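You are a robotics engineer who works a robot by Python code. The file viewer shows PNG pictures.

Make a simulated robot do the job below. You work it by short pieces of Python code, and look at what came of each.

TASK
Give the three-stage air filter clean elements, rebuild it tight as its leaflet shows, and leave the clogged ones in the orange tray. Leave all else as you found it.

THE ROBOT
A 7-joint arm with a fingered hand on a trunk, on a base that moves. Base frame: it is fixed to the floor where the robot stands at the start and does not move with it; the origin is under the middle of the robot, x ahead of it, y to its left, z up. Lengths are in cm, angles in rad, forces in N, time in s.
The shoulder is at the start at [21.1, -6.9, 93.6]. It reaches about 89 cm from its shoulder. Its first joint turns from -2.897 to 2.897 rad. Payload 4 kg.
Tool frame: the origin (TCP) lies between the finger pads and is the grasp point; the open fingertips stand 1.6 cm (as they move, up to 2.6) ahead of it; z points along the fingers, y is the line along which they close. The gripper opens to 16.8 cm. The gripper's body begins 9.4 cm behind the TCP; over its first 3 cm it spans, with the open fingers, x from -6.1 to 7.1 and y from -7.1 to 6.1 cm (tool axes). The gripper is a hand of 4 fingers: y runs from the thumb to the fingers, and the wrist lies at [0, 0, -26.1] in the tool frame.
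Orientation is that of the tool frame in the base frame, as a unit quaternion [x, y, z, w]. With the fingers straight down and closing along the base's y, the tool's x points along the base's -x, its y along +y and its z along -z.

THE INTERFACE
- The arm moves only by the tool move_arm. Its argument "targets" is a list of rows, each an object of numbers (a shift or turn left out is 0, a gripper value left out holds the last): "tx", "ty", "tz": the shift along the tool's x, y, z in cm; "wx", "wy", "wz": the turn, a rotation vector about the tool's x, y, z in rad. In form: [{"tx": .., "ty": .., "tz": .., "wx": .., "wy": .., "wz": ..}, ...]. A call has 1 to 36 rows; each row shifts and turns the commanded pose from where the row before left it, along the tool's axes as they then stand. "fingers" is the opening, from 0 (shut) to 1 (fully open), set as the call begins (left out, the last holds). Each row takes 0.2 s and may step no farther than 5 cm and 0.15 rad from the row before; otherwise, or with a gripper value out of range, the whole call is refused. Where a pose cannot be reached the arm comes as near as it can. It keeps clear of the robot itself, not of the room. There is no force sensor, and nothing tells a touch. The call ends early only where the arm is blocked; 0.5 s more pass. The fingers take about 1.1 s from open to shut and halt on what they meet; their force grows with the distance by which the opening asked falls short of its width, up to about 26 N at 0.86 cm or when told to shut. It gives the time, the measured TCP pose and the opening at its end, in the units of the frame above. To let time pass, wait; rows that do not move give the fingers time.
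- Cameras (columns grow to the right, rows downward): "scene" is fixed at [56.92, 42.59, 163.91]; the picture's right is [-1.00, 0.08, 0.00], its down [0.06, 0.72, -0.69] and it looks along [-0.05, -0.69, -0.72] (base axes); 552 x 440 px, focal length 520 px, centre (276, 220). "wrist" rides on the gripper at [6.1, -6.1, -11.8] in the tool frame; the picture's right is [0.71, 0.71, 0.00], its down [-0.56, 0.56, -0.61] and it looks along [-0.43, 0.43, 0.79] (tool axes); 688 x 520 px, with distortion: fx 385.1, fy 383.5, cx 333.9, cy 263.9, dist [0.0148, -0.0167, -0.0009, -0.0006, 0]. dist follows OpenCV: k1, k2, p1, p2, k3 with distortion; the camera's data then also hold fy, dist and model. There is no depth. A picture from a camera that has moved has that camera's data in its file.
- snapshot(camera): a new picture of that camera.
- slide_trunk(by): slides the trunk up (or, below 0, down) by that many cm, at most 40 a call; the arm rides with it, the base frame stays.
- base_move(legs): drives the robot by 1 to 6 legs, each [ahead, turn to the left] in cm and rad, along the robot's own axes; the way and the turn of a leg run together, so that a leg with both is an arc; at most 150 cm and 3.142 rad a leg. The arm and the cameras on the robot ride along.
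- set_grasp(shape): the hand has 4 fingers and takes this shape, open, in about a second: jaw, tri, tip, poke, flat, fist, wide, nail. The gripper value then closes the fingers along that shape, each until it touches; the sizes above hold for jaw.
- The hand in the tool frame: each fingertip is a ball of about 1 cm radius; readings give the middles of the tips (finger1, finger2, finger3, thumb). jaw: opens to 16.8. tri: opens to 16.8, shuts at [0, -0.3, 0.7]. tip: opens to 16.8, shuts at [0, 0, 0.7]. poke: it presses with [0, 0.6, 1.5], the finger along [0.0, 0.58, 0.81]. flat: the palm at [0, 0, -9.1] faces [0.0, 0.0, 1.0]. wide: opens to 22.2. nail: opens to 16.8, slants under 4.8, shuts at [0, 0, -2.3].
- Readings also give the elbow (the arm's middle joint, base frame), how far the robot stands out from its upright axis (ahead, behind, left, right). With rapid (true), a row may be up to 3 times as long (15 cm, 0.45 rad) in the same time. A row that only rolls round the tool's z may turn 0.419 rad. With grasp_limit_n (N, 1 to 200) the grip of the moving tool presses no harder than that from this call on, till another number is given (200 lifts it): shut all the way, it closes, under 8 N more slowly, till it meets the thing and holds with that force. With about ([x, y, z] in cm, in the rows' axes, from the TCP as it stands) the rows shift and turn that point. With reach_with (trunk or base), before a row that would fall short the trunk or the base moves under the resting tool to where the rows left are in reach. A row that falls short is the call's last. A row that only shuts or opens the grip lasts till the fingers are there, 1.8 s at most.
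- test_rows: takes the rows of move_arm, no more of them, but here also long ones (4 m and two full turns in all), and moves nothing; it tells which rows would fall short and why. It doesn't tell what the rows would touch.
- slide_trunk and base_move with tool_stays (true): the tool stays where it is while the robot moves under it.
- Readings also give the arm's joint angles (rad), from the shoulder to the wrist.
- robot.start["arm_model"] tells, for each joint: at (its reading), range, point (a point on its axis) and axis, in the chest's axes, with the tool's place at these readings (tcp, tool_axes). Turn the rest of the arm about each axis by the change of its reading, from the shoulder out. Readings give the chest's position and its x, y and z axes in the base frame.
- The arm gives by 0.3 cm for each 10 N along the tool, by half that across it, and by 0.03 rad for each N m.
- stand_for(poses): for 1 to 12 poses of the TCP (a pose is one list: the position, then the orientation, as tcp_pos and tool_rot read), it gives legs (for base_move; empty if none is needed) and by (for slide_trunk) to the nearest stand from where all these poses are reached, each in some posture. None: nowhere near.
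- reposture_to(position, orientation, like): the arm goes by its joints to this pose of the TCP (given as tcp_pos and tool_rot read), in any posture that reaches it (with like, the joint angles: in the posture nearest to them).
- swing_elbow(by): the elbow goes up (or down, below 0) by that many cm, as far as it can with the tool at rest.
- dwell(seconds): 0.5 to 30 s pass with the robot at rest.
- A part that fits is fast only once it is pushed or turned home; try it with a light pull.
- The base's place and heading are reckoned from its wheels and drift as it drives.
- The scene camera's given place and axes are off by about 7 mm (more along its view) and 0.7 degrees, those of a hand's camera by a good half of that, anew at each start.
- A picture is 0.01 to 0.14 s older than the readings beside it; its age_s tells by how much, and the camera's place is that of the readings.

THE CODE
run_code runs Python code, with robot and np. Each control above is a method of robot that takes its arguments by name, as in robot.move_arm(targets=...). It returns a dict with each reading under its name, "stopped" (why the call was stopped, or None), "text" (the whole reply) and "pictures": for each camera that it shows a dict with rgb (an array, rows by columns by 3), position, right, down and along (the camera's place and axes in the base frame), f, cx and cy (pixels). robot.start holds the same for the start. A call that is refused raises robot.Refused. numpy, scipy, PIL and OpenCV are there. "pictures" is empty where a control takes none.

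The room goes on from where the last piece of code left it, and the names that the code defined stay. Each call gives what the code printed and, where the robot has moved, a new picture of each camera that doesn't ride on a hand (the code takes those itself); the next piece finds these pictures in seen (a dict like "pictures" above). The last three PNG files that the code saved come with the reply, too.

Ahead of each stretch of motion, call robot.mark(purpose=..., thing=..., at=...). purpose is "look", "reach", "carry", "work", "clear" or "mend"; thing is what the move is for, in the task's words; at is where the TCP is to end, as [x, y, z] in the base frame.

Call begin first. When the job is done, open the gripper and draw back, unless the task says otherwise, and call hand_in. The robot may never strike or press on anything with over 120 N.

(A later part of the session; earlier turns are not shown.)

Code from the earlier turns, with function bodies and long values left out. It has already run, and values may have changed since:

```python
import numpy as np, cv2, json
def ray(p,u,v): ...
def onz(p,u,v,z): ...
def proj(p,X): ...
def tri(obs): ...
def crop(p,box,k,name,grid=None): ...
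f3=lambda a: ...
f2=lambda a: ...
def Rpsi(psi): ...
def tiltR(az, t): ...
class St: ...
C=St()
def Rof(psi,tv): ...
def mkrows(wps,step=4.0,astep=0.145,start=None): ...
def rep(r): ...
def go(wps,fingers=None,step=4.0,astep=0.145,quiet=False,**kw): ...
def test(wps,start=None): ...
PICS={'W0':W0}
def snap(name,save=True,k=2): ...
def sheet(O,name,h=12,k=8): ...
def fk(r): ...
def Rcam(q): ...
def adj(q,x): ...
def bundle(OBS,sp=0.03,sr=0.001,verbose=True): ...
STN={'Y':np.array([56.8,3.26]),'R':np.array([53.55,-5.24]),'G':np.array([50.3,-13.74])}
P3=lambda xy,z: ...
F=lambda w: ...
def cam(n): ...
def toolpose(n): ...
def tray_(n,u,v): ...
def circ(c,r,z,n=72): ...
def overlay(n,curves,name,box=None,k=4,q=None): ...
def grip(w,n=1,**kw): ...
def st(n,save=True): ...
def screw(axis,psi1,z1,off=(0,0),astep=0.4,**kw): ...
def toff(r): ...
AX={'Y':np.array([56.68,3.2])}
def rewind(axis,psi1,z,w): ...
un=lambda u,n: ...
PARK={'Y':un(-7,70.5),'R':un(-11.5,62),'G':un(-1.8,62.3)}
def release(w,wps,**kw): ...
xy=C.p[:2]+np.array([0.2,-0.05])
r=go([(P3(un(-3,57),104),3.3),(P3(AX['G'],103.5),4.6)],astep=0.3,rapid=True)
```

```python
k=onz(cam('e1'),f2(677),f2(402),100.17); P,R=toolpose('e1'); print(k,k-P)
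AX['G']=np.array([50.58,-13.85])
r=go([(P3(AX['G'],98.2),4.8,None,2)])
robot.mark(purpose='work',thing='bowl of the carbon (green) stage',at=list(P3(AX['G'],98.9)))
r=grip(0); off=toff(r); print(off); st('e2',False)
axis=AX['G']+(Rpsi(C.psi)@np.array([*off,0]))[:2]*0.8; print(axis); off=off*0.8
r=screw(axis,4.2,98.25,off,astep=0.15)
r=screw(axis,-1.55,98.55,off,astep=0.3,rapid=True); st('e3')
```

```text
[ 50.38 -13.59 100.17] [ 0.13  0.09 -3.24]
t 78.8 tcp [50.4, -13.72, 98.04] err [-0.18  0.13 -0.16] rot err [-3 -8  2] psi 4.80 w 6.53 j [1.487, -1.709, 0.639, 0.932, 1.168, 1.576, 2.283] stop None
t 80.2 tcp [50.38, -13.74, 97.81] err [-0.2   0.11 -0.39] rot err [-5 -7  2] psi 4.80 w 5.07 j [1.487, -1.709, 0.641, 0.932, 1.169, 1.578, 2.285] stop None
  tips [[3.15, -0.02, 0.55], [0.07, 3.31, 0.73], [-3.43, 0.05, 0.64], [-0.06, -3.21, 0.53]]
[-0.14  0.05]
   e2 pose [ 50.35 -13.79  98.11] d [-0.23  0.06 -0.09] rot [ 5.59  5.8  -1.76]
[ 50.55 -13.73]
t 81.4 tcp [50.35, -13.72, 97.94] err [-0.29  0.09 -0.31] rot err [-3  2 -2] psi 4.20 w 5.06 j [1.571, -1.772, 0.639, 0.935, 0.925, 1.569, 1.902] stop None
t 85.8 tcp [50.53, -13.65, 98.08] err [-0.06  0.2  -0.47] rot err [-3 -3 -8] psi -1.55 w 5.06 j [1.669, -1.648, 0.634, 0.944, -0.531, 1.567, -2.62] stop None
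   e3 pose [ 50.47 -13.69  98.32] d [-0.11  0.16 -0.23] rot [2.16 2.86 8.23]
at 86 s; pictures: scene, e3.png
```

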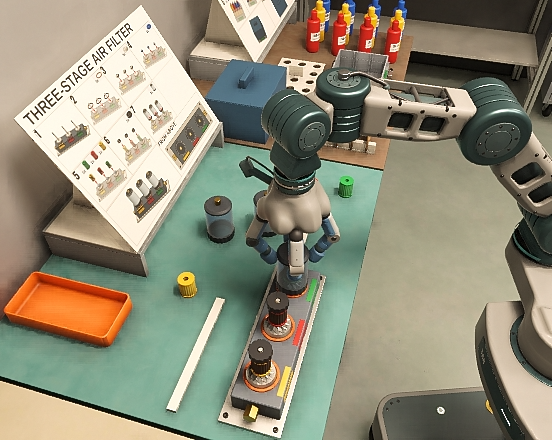

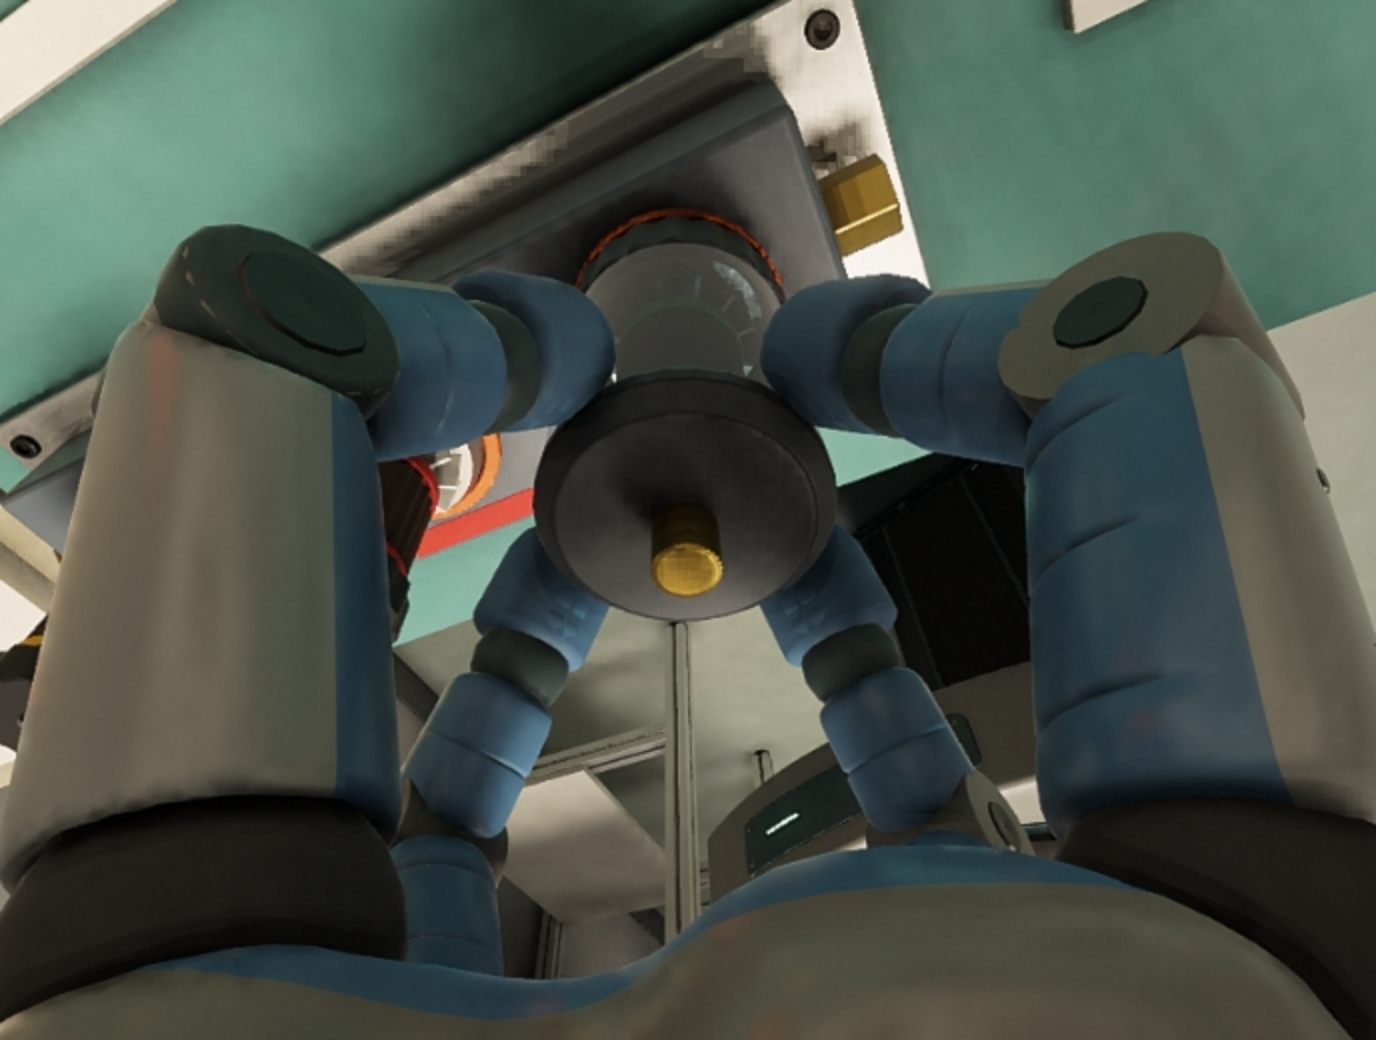

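```python
AX['G']=np.array([50.55,-13.76])
rewind(AX['G'],4.9,98.4,6.3)
r=grip(0); off=toff(r)*0.6; print(off); st('e4',False)
axis=AX['G']+(Rpsi(C.psi)@np.array([*off,0]))[:2]; print(axis)
r=screw(axis,-1.6,99.0,off,astep=0.3,rapid=True); st('e5')
```

```text
t 90.6 tcp [50.39, -13.69, 98.18] err [-0.16  0.07 -0.22] rot err [-3 -3  4] psi 4.90 w 6.33 j [1.482, -1.709, 0.644, 0.929, 1.182, 1.573, 2.377] stop None
t 91.9 tcp [50.5, -13.61, 98.01] err [-0.05  0.15 -0.39] rot err [-3 -3  2] psi 4.90 w 5.02 j [1.484, -1.71, 0.646, 0.927, 1.183, 1.574, 2.375] stop None
  tips [[3.21, -0.03, 0.6], [-0.04, 3.49, 0.59], [-3.39, 0.05, 0.56], [0.03, -3.09, 0.59]]
[-0.05  0.12]
   e4 pose [ 50.53 -13.61  98.24] d [-0.02  0.15 -0.16] rot [ 2.52  4.39 -2.61]
[ 50.44 -13.68]
t 96.8 tcp [50.48, -13.62, 98.78] err [-0.08  0.12 -0.22] rot err [ 0  3 -2] psi -1.60 w 5.07 j [1.492, -1.414, 0.592, 0.976, -1.012, 1.574, -2.236] stop None
   e5 pose [ 50.45 -13.65  99.06] d [-0.12  0.08  0.06] rot [-0.68 -0.67  0.7 ]
at 97 s; pictures: scene, e5.png
```

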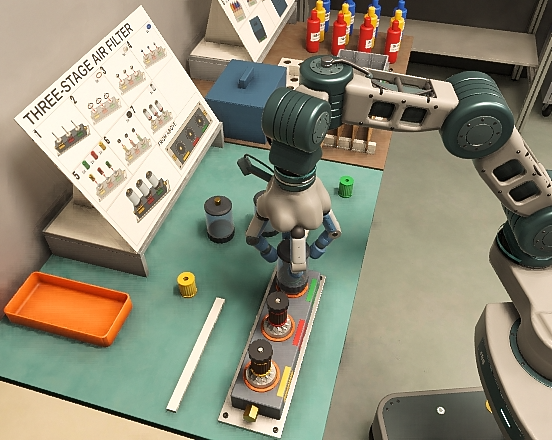

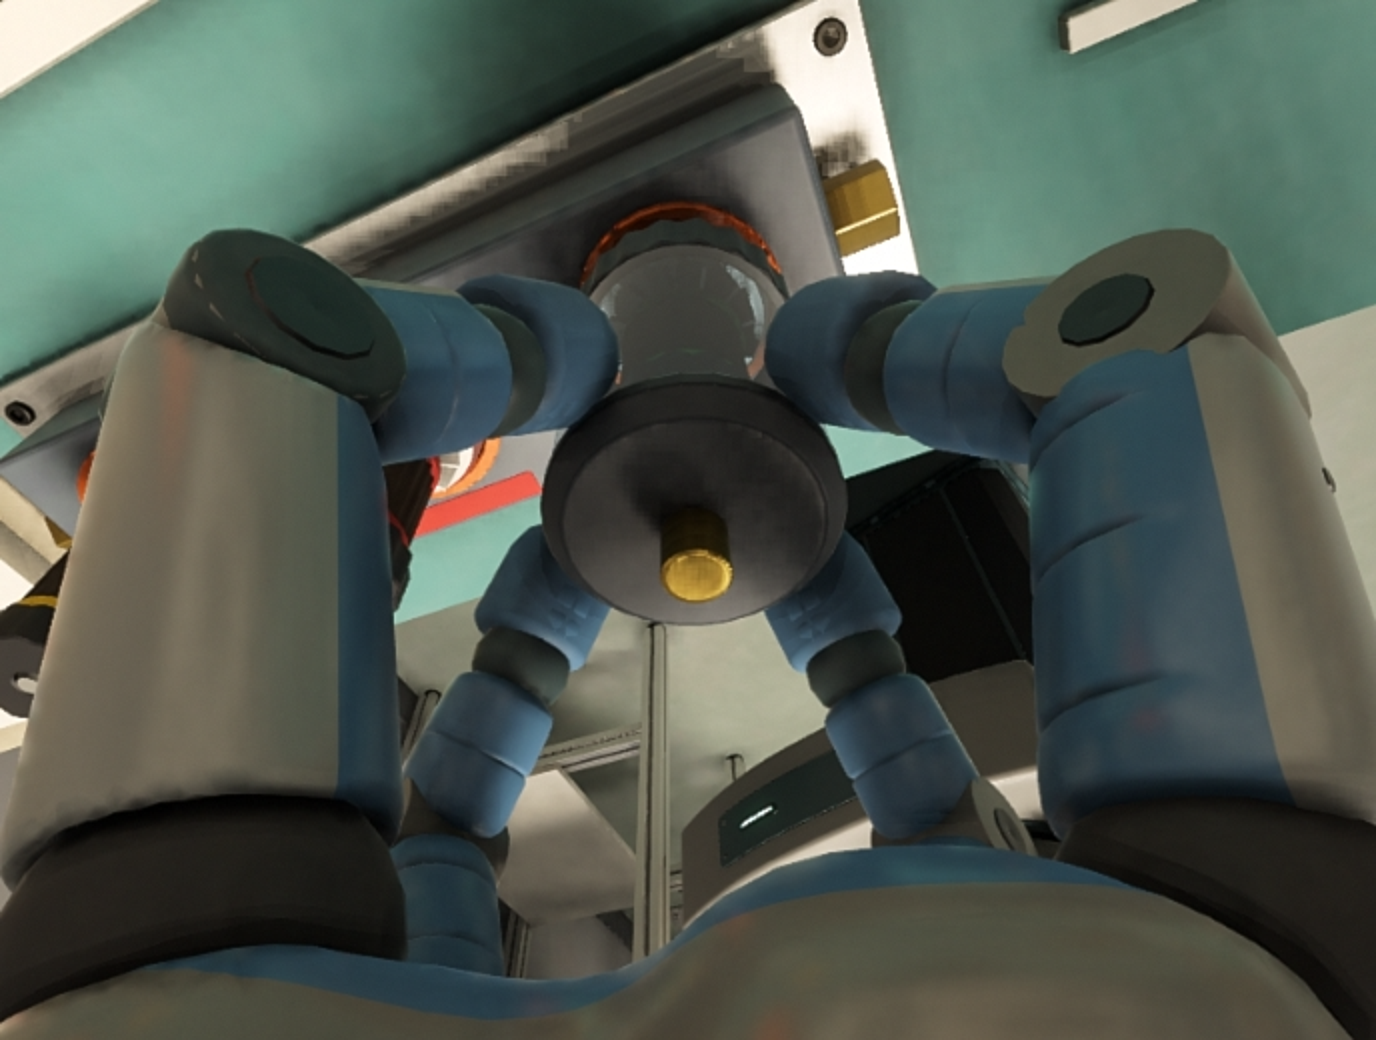

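```python
robot.mark(purpose='carry',thing='bowl of the carbon (green) stage',at=list(P3(PARK['G'],92.6)))
xy=C.p[:2].copy()
r=go([(P3(xy,100.2),None,None,0.6),(P3(xy,107.5),-1.3,None,2.5)]); st('e6')
r=go([(P3(un(0,60.5),105),-0.1),(P3(PARK['G'],98),1.0),(P3(PARK['G'],93.5),1.5,None,1.5),(P3(PARK['G'],92.55),1.5,None,0.5)],astep=0.28,step=3,rapid=True); st('e7')
```

```text
t 99.3 tcp [50.43, -13.7, 107.12] err [-0.13  0.04 -0.38] rot err [ 4 -2  3] psi -1.30 w 5.04 j [0.592, -0.456, -0.04, 1.546, 0.019, 1.632, -3.025] stop None
   e6 pose [ 50.45 -13.61 107.39] d [-0.11  0.12 -0.11] rot [ 1.25 -2.   -2.56]
t 102.6 tcp [57.3, -23.82, 92.62] err [-0.25  0.1   0.07] rot err [-7 -4  6] psi 1.50 w 5.07 j [0.328, 0.148, 0.333, 1.593, 0.002, 1.208, -0.545] stop None
   e7 pose [ 57.48 -23.77  92.68] d [-0.07  0.15  0.13] rot [-2.97 -6.9  -2.04]
at 103 s; pictures: scene, e6.png, e7.png
```

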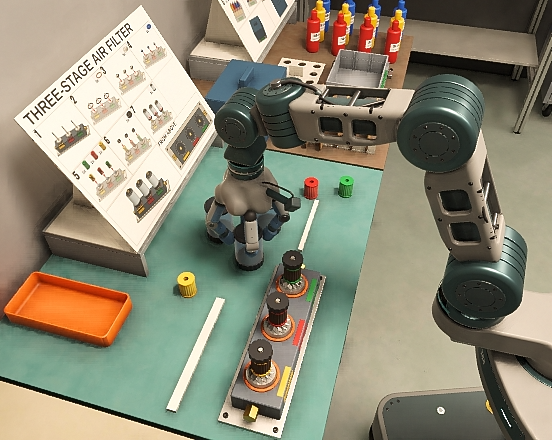

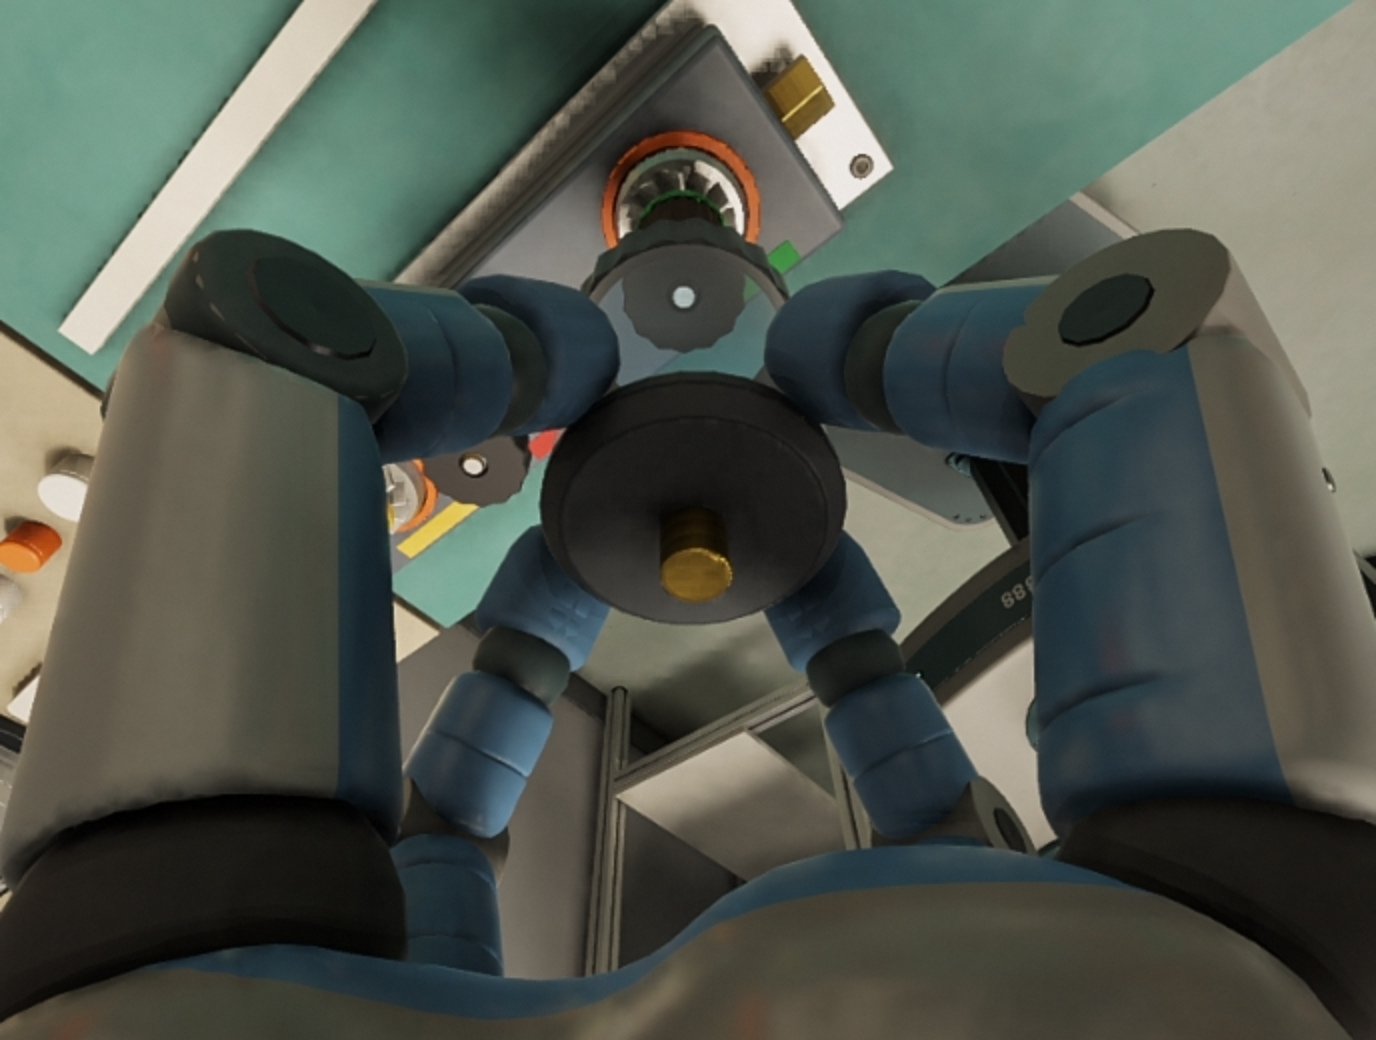

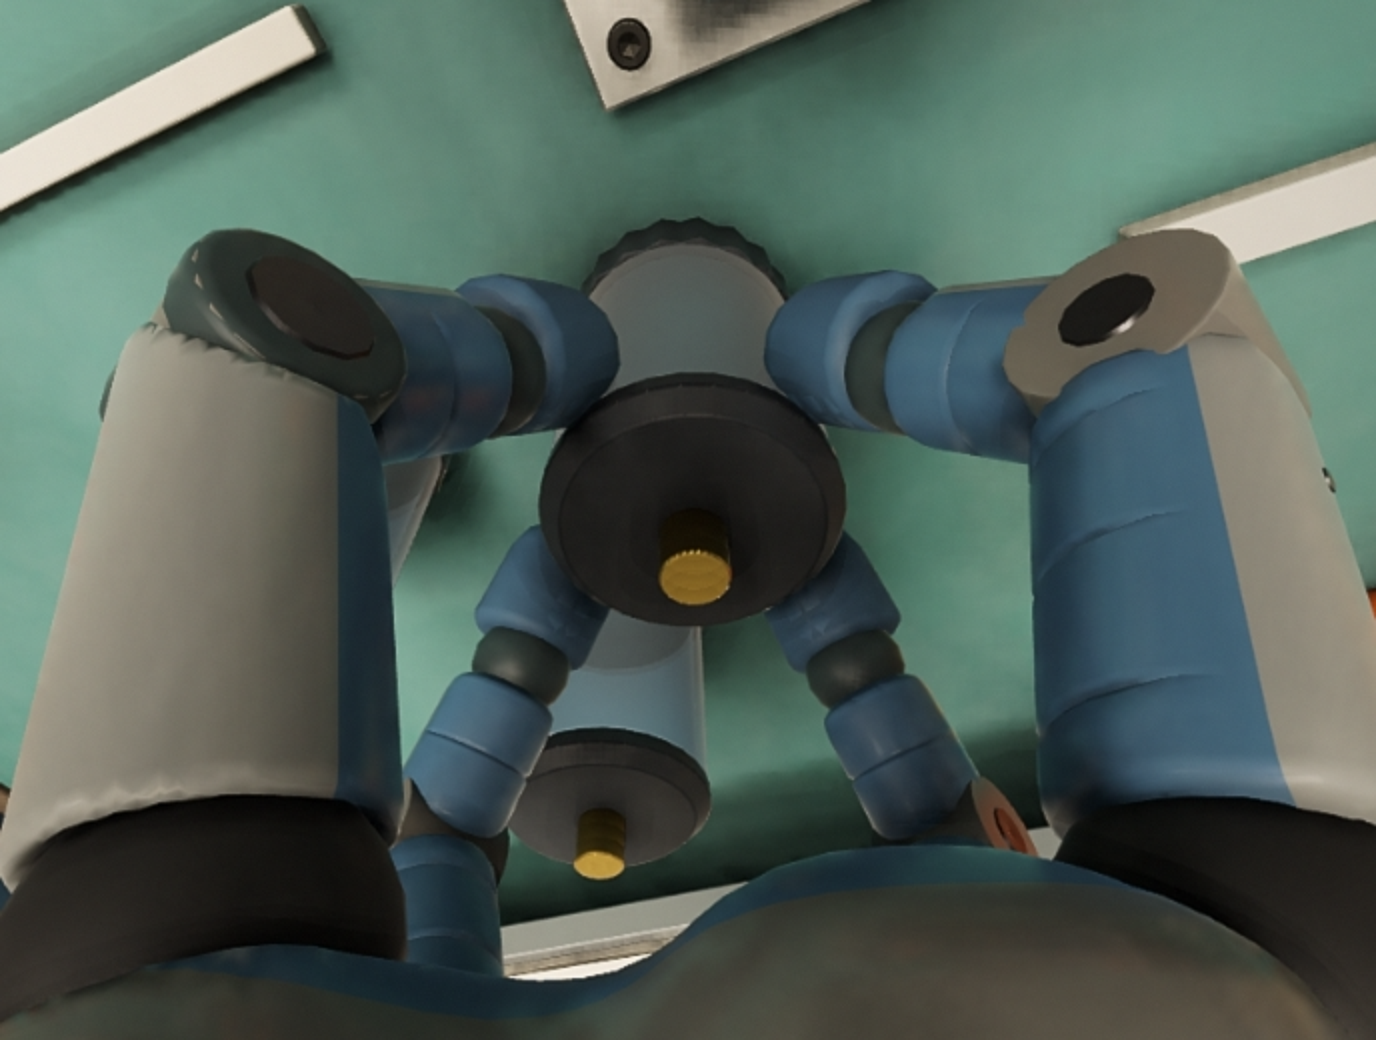

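```python
PICS['S2']=seen['scene']
crop(seen['scene'],(235,240,325,400),9,'nuts.png',10)
def zonaxis(q,u,v,xy):
    o,d=ray(q,u,v); t=((np.array(xy)-o[:2])@d[:2])/(d[:2]@d[:2]); X=o+t*d; return X
print('Y',zonaxis(cam('c1'),f2(682),f2(268),STN['Y']),'R',zonaxis(cam('d7'),f2(674),f2(267),STN['R']),zonaxis(cam('e6'),f2(473),f2(465),STN['R']),zonaxis(cam('e1'),f2(352),f2(451),STN['R']),'G',zonaxis(cam('e6'),f2(683),f2(296),STN['G']))
crop(PICS['e5'],(0,200,240,380),6,'e5c.png',10)
```

```text
Y [56.68  3.32 97.64] R [53.61 -5.16 97.62] [53.56 -5.24 97.87] [53.61 -5.23 97.86] G [ 50.42 -13.66  98.03]
at 103 s; pictures: nuts.png, e5c.png
```

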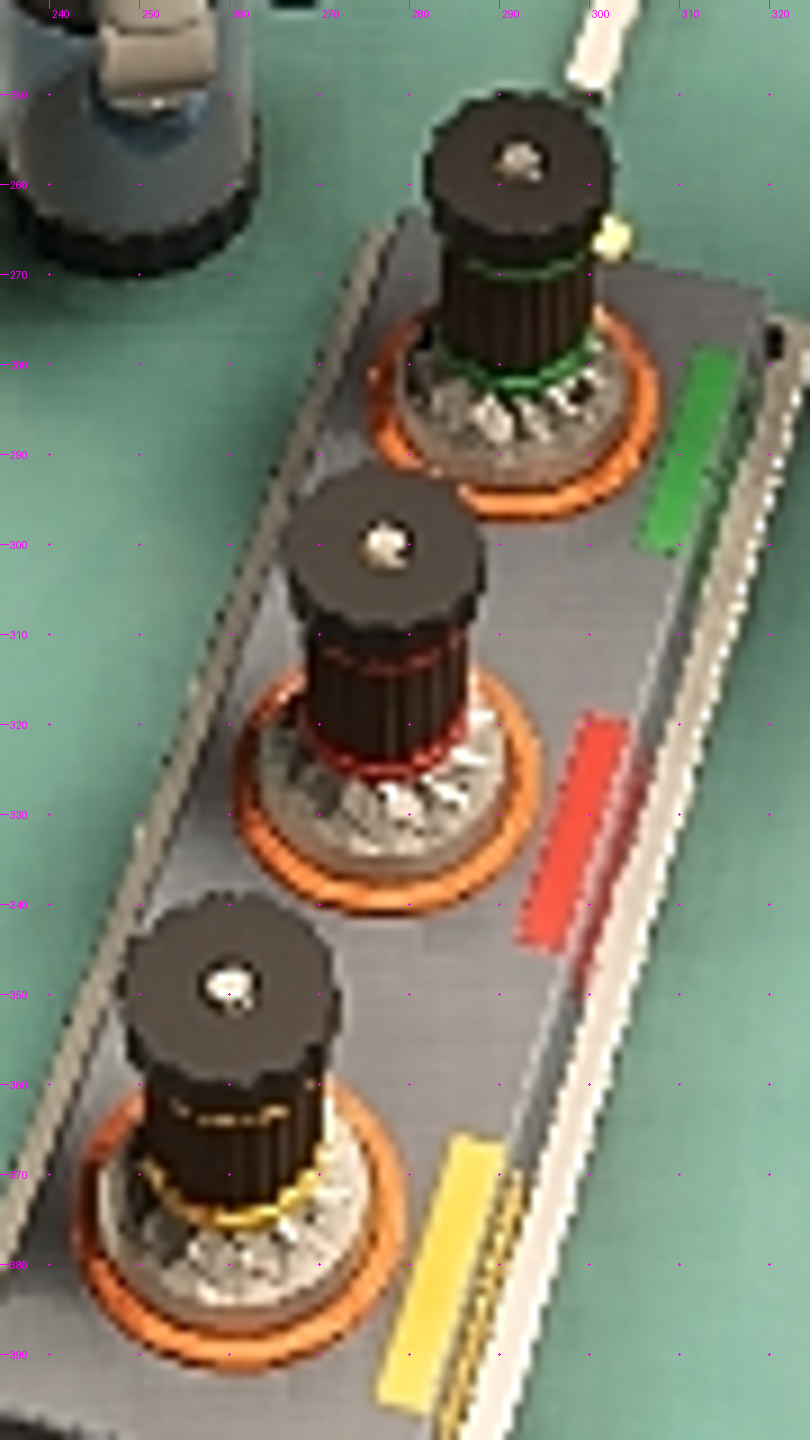

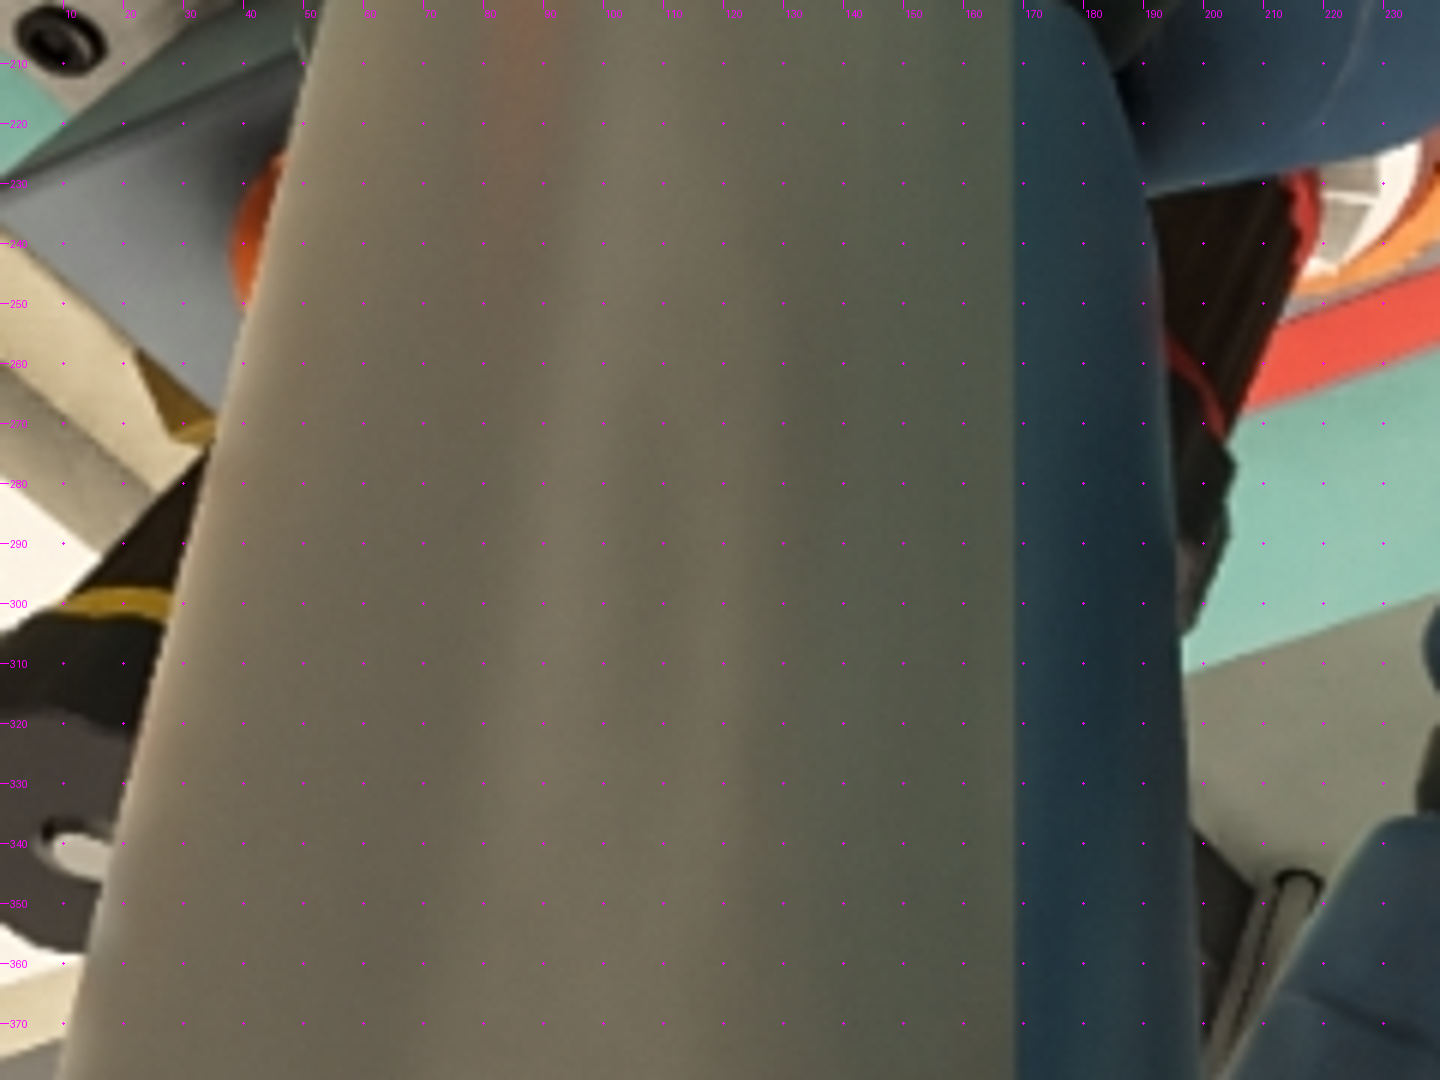

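```python
overlay('S2',[c for k in STN for c in (circ(STN[k],1.8,97.6,36),circ(STN[k],1.55,96.2,36),circ(STN[k],1.55,92.3,36),circ(STN[k],2.8,90.3,36))],'ov.png',(235,240,325,400),9)
robot.mark(purpose='clear',thing='bowl of the carbon (green) stage',at=list(P3(PARK['G'],98.5)))
release(6.5,[(P3(PARK['G'],98.3),1.5)],n=1)
robot.mark(purpose='reach',thing='nut of the carbon (green) stage',at=list(P3(AX['G'],97.7)))
r=go([(P3(un(1.5,57),102.5),3.2),(P3(AX['G'],101.5),4.7)],astep=0.3,rapid=True,fingers=F(4.8)); st('f1')
r=go([(P3(AX['G'],97.7),4.8,None,1.5)]); st('f2'); print(r['fingertips'])
```

```text
t 104.3 tcp [57.45, -23.85, 97.96] err [-0.1   0.07 -0.34] rot err [-7 -4  3] psi 1.50 w 6.48 j [0.335, 0.136, 0.3, 1.454, 0.007, 1.382, -0.546] stop None
t 106.9 tcp [50.27, -13.58, 101.2] err [-0.28  0.18 -0.3 ] rot err [3 0 7] psi 4.70 w 4.76 j [-0.213, 0.764, 0.012, 1.705, -0.016, 1.417, 2.601] stop None
   f1 pose [ 50.44 -13.63 101.18] d [-0.11  0.13 -0.32] rot [ 0.33 -5.54 -7.44]
t 107.8 tcp [50.47, -13.53, 97.22] err [-0.08  0.23 -0.48] rot err [-1 -1  2] psi 4.80 w 4.76 j [-0.241, 0.796, 0.047, 1.799, -0.005, 1.297, 2.683] stop None
   f2 pose [ 50.5  -13.48  97.4 ] d [-0.05  0.28 -0.3 ] rot [ 3.92 -0.39 -2.06]
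[[3.34, 0.01, 0.61], [0.02, 3.38, 0.58], [-3.25, 0.08, 0.68], [0.02, -3.26, 0.72]]
at 108 s; pictures: scene, ov.png, f1.png, f2.png
```

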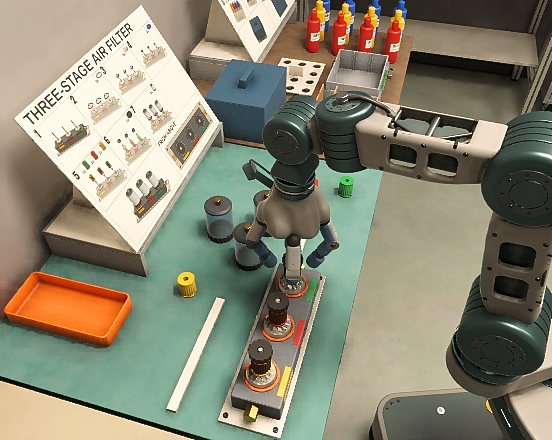

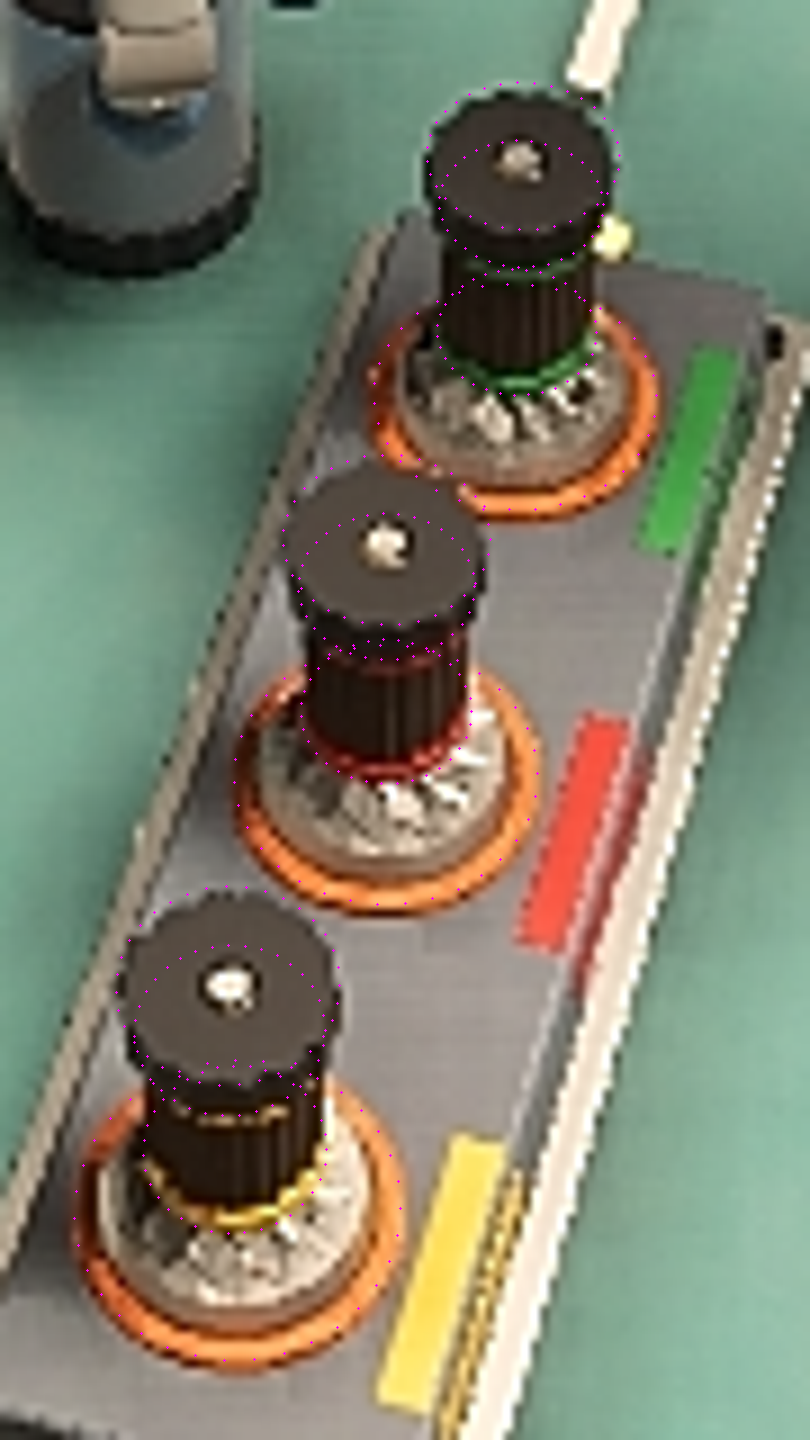

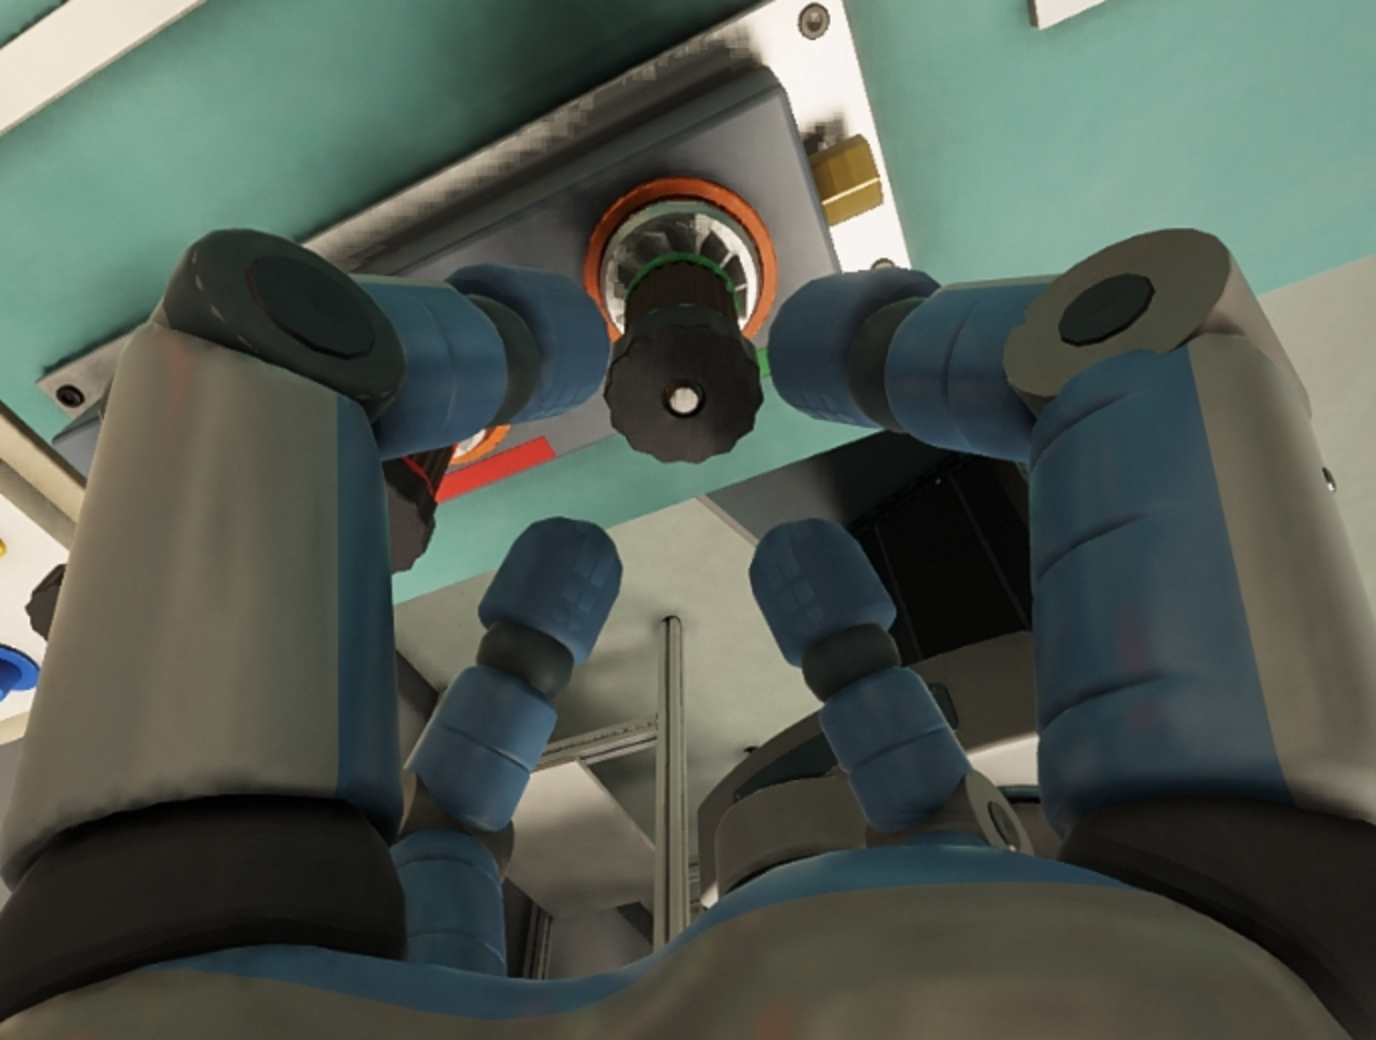

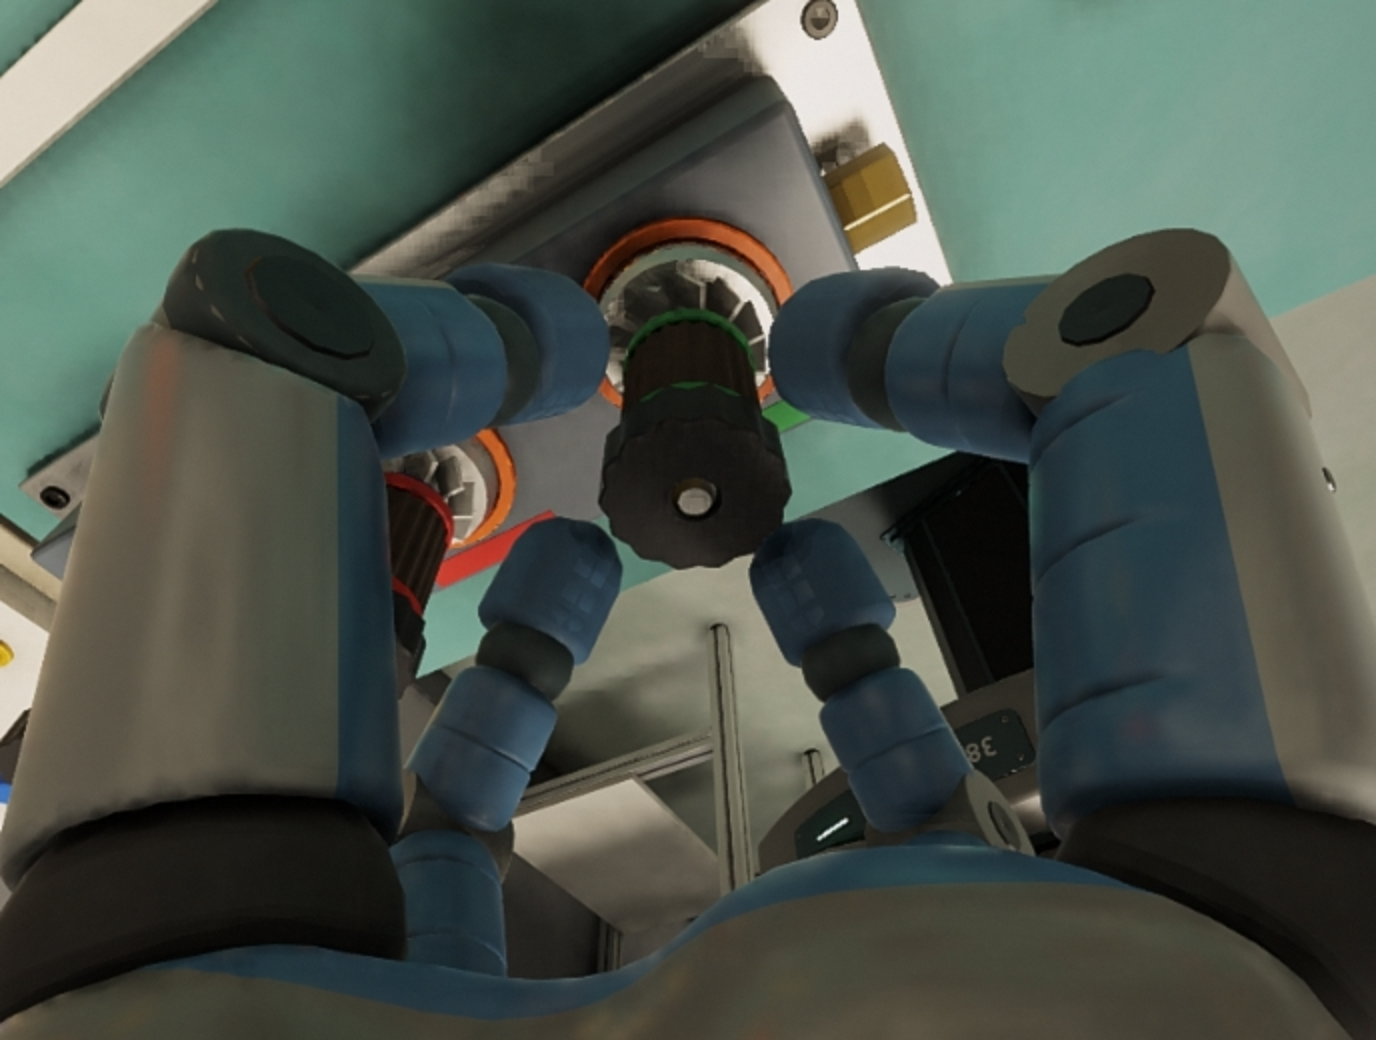

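```python
k=onz(cam('f2'),f2(695),f2(502),97.75); P,R=toolpose('f2'); print(k,k-P)
k1=onz(cam('f1'),f2(684),f2(401),97.75); P1,R=toolpose('f1'); print(k1,k1-P1)
ax=C.p[:2]+(k-P)[:2]; print(ax)
r=go([(P3(ax,97.9),None)])
robot.mark(purpose='work',thing='nut of the carbon (green) stage',at=list(P3(ax,98.5)))
r=grip(0); off=toff(r); print(off); st('f3')
r=screw(ax,4.2,97.95,(0,0),astep=0.15)
r=screw(ax,1.6,98.2,(0,0),astep=0.3,rapid=True); st('f4')
```

```text
[ 50.36 -13.53  97.75] [-0.14 -0.05  0.35]
[ 50.43 -13.6   97.75] [-0.01  0.02 -3.43]
[ 50.41 -13.81]
t 108.5 tcp [50.18, -13.52, 97.45] err [-0.23  0.29 -0.45] rot err [0 0 2] psi 4.80 w 4.76 j [-0.239, 0.799, 0.038, 1.801, -0.003, 1.304, 2.677] stop None
t 109.6 tcp [50.19, -13.54, 97.45] err [-0.22  0.27 -0.45] rot err [-1 -1  2] psi 4.80 w 3.27 j [-0.239, 0.799, 0.04, 1.799, -0.003, 1.304, 2.677] stop None
  tips [[2.47, 0.02, 0.63], [0.02, 2.66, 0.67], [-2.56, -0.04, 0.7], [0.01, -2.55, 0.7]]
[-0.04  0.06]
   f3 pose [ 50.33 -13.62  97.6 ] d [-0.07  0.19 -0.3 ] rot [ 1.13  0.87 -2.4 ]
t 110.8 tcp [50.35, -13.58, 97.41] err [-0.06  0.23 -0.54] rot err [ 1 -3  7] psi 4.20 w 3.17 j [-0.175, 0.71, 0.014, 1.831, -0.002, 1.3, 2.103] stop None
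t 113.0 tcp [50.51, -13.52, 97.5] err [ 0.1   0.29 -0.7 ] rot err [ 6 -3  2] psi 1.60 w 3.17 j [0.168, 0.197, -0.08, 1.93, 0.009, 1.295, -0.342] stop None
   f4 pose [ 50.37 -13.46  97.66] d [-0.04  0.35 -0.54] rot [-1.88  5.53  0.6 ]
at 113 s; pictures: scene, f3.png, f4.png
```

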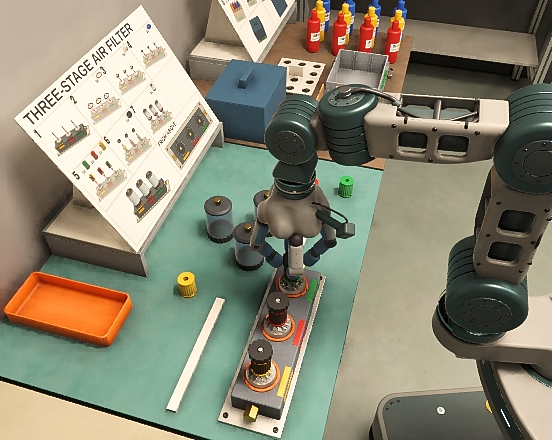

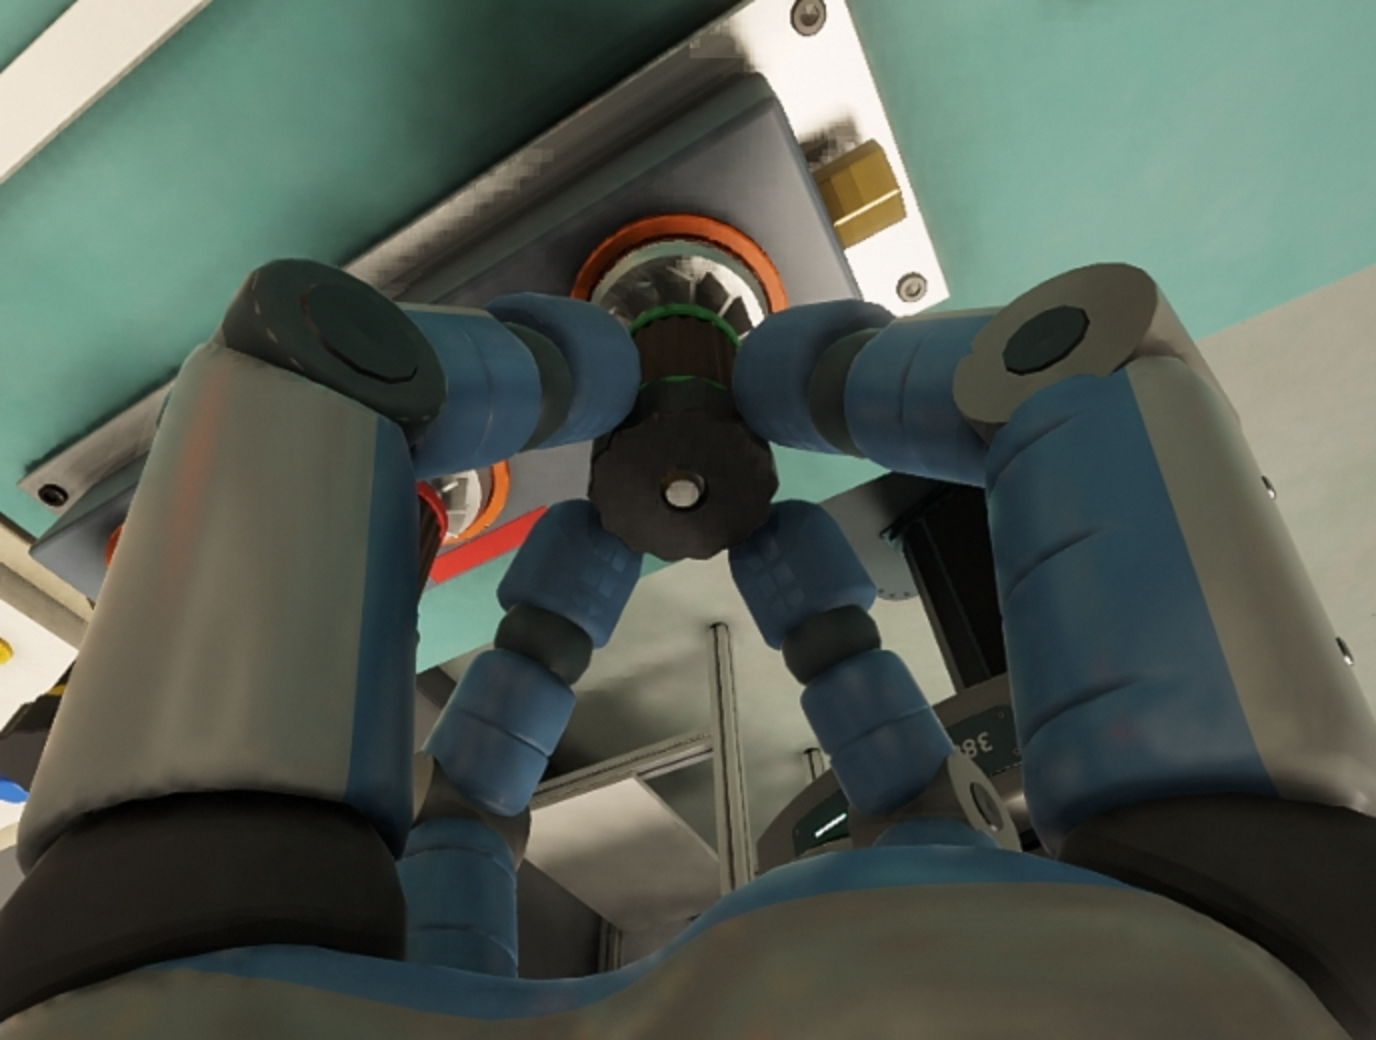

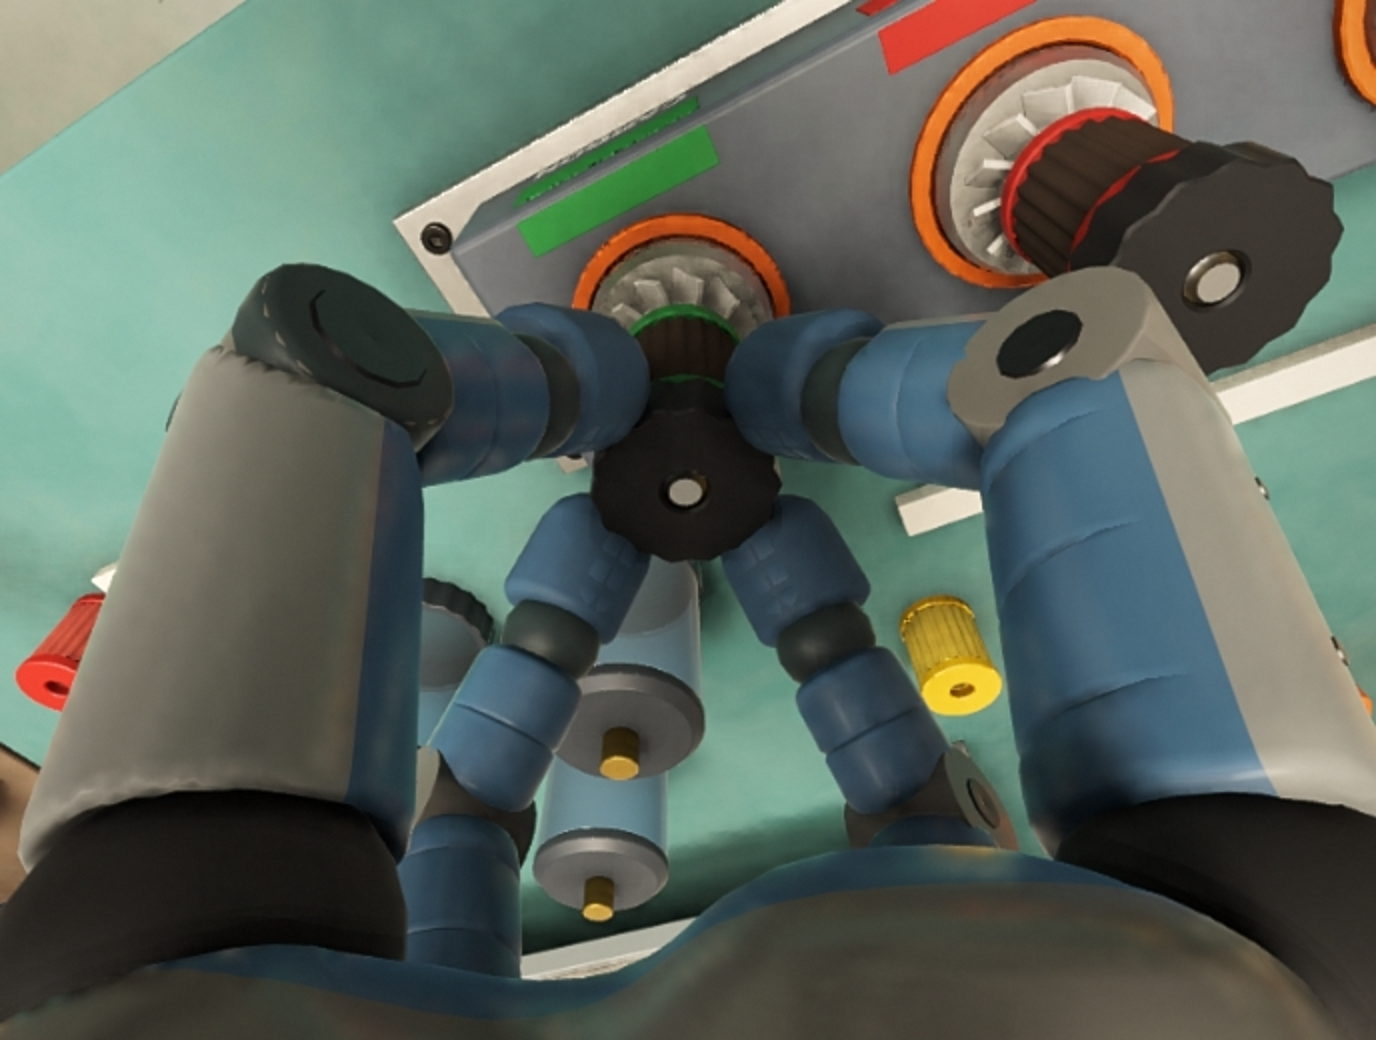

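```python
r=screw(ax,-1.3,98.3,(0,0),astep=0.3,rapid=True); st('f5'); print(r['fingertips'])
```

```text
t 115.5 tcp [50.34, -13.54, 97.52] err [-0.07  0.27 -0.78] rot err [3 0 3] psi -1.30 w 3.16 j [0.606, -0.469, -0.049, 1.895, -0.005, 1.293, -3.002] stop None
   f5 pose [ 50.41 -13.59  97.7 ] d [-0.    0.22 -0.6 ] rot [ 2.95 -2.04 -0.24]
[[2.27, -0.02, 0.62], [0.01, 2.4, 0.63], [-2.4, 0.02, 0.7], [-0.04, -2.42, 0.6]]
at 115 s; pictures: scene, f5.png
```

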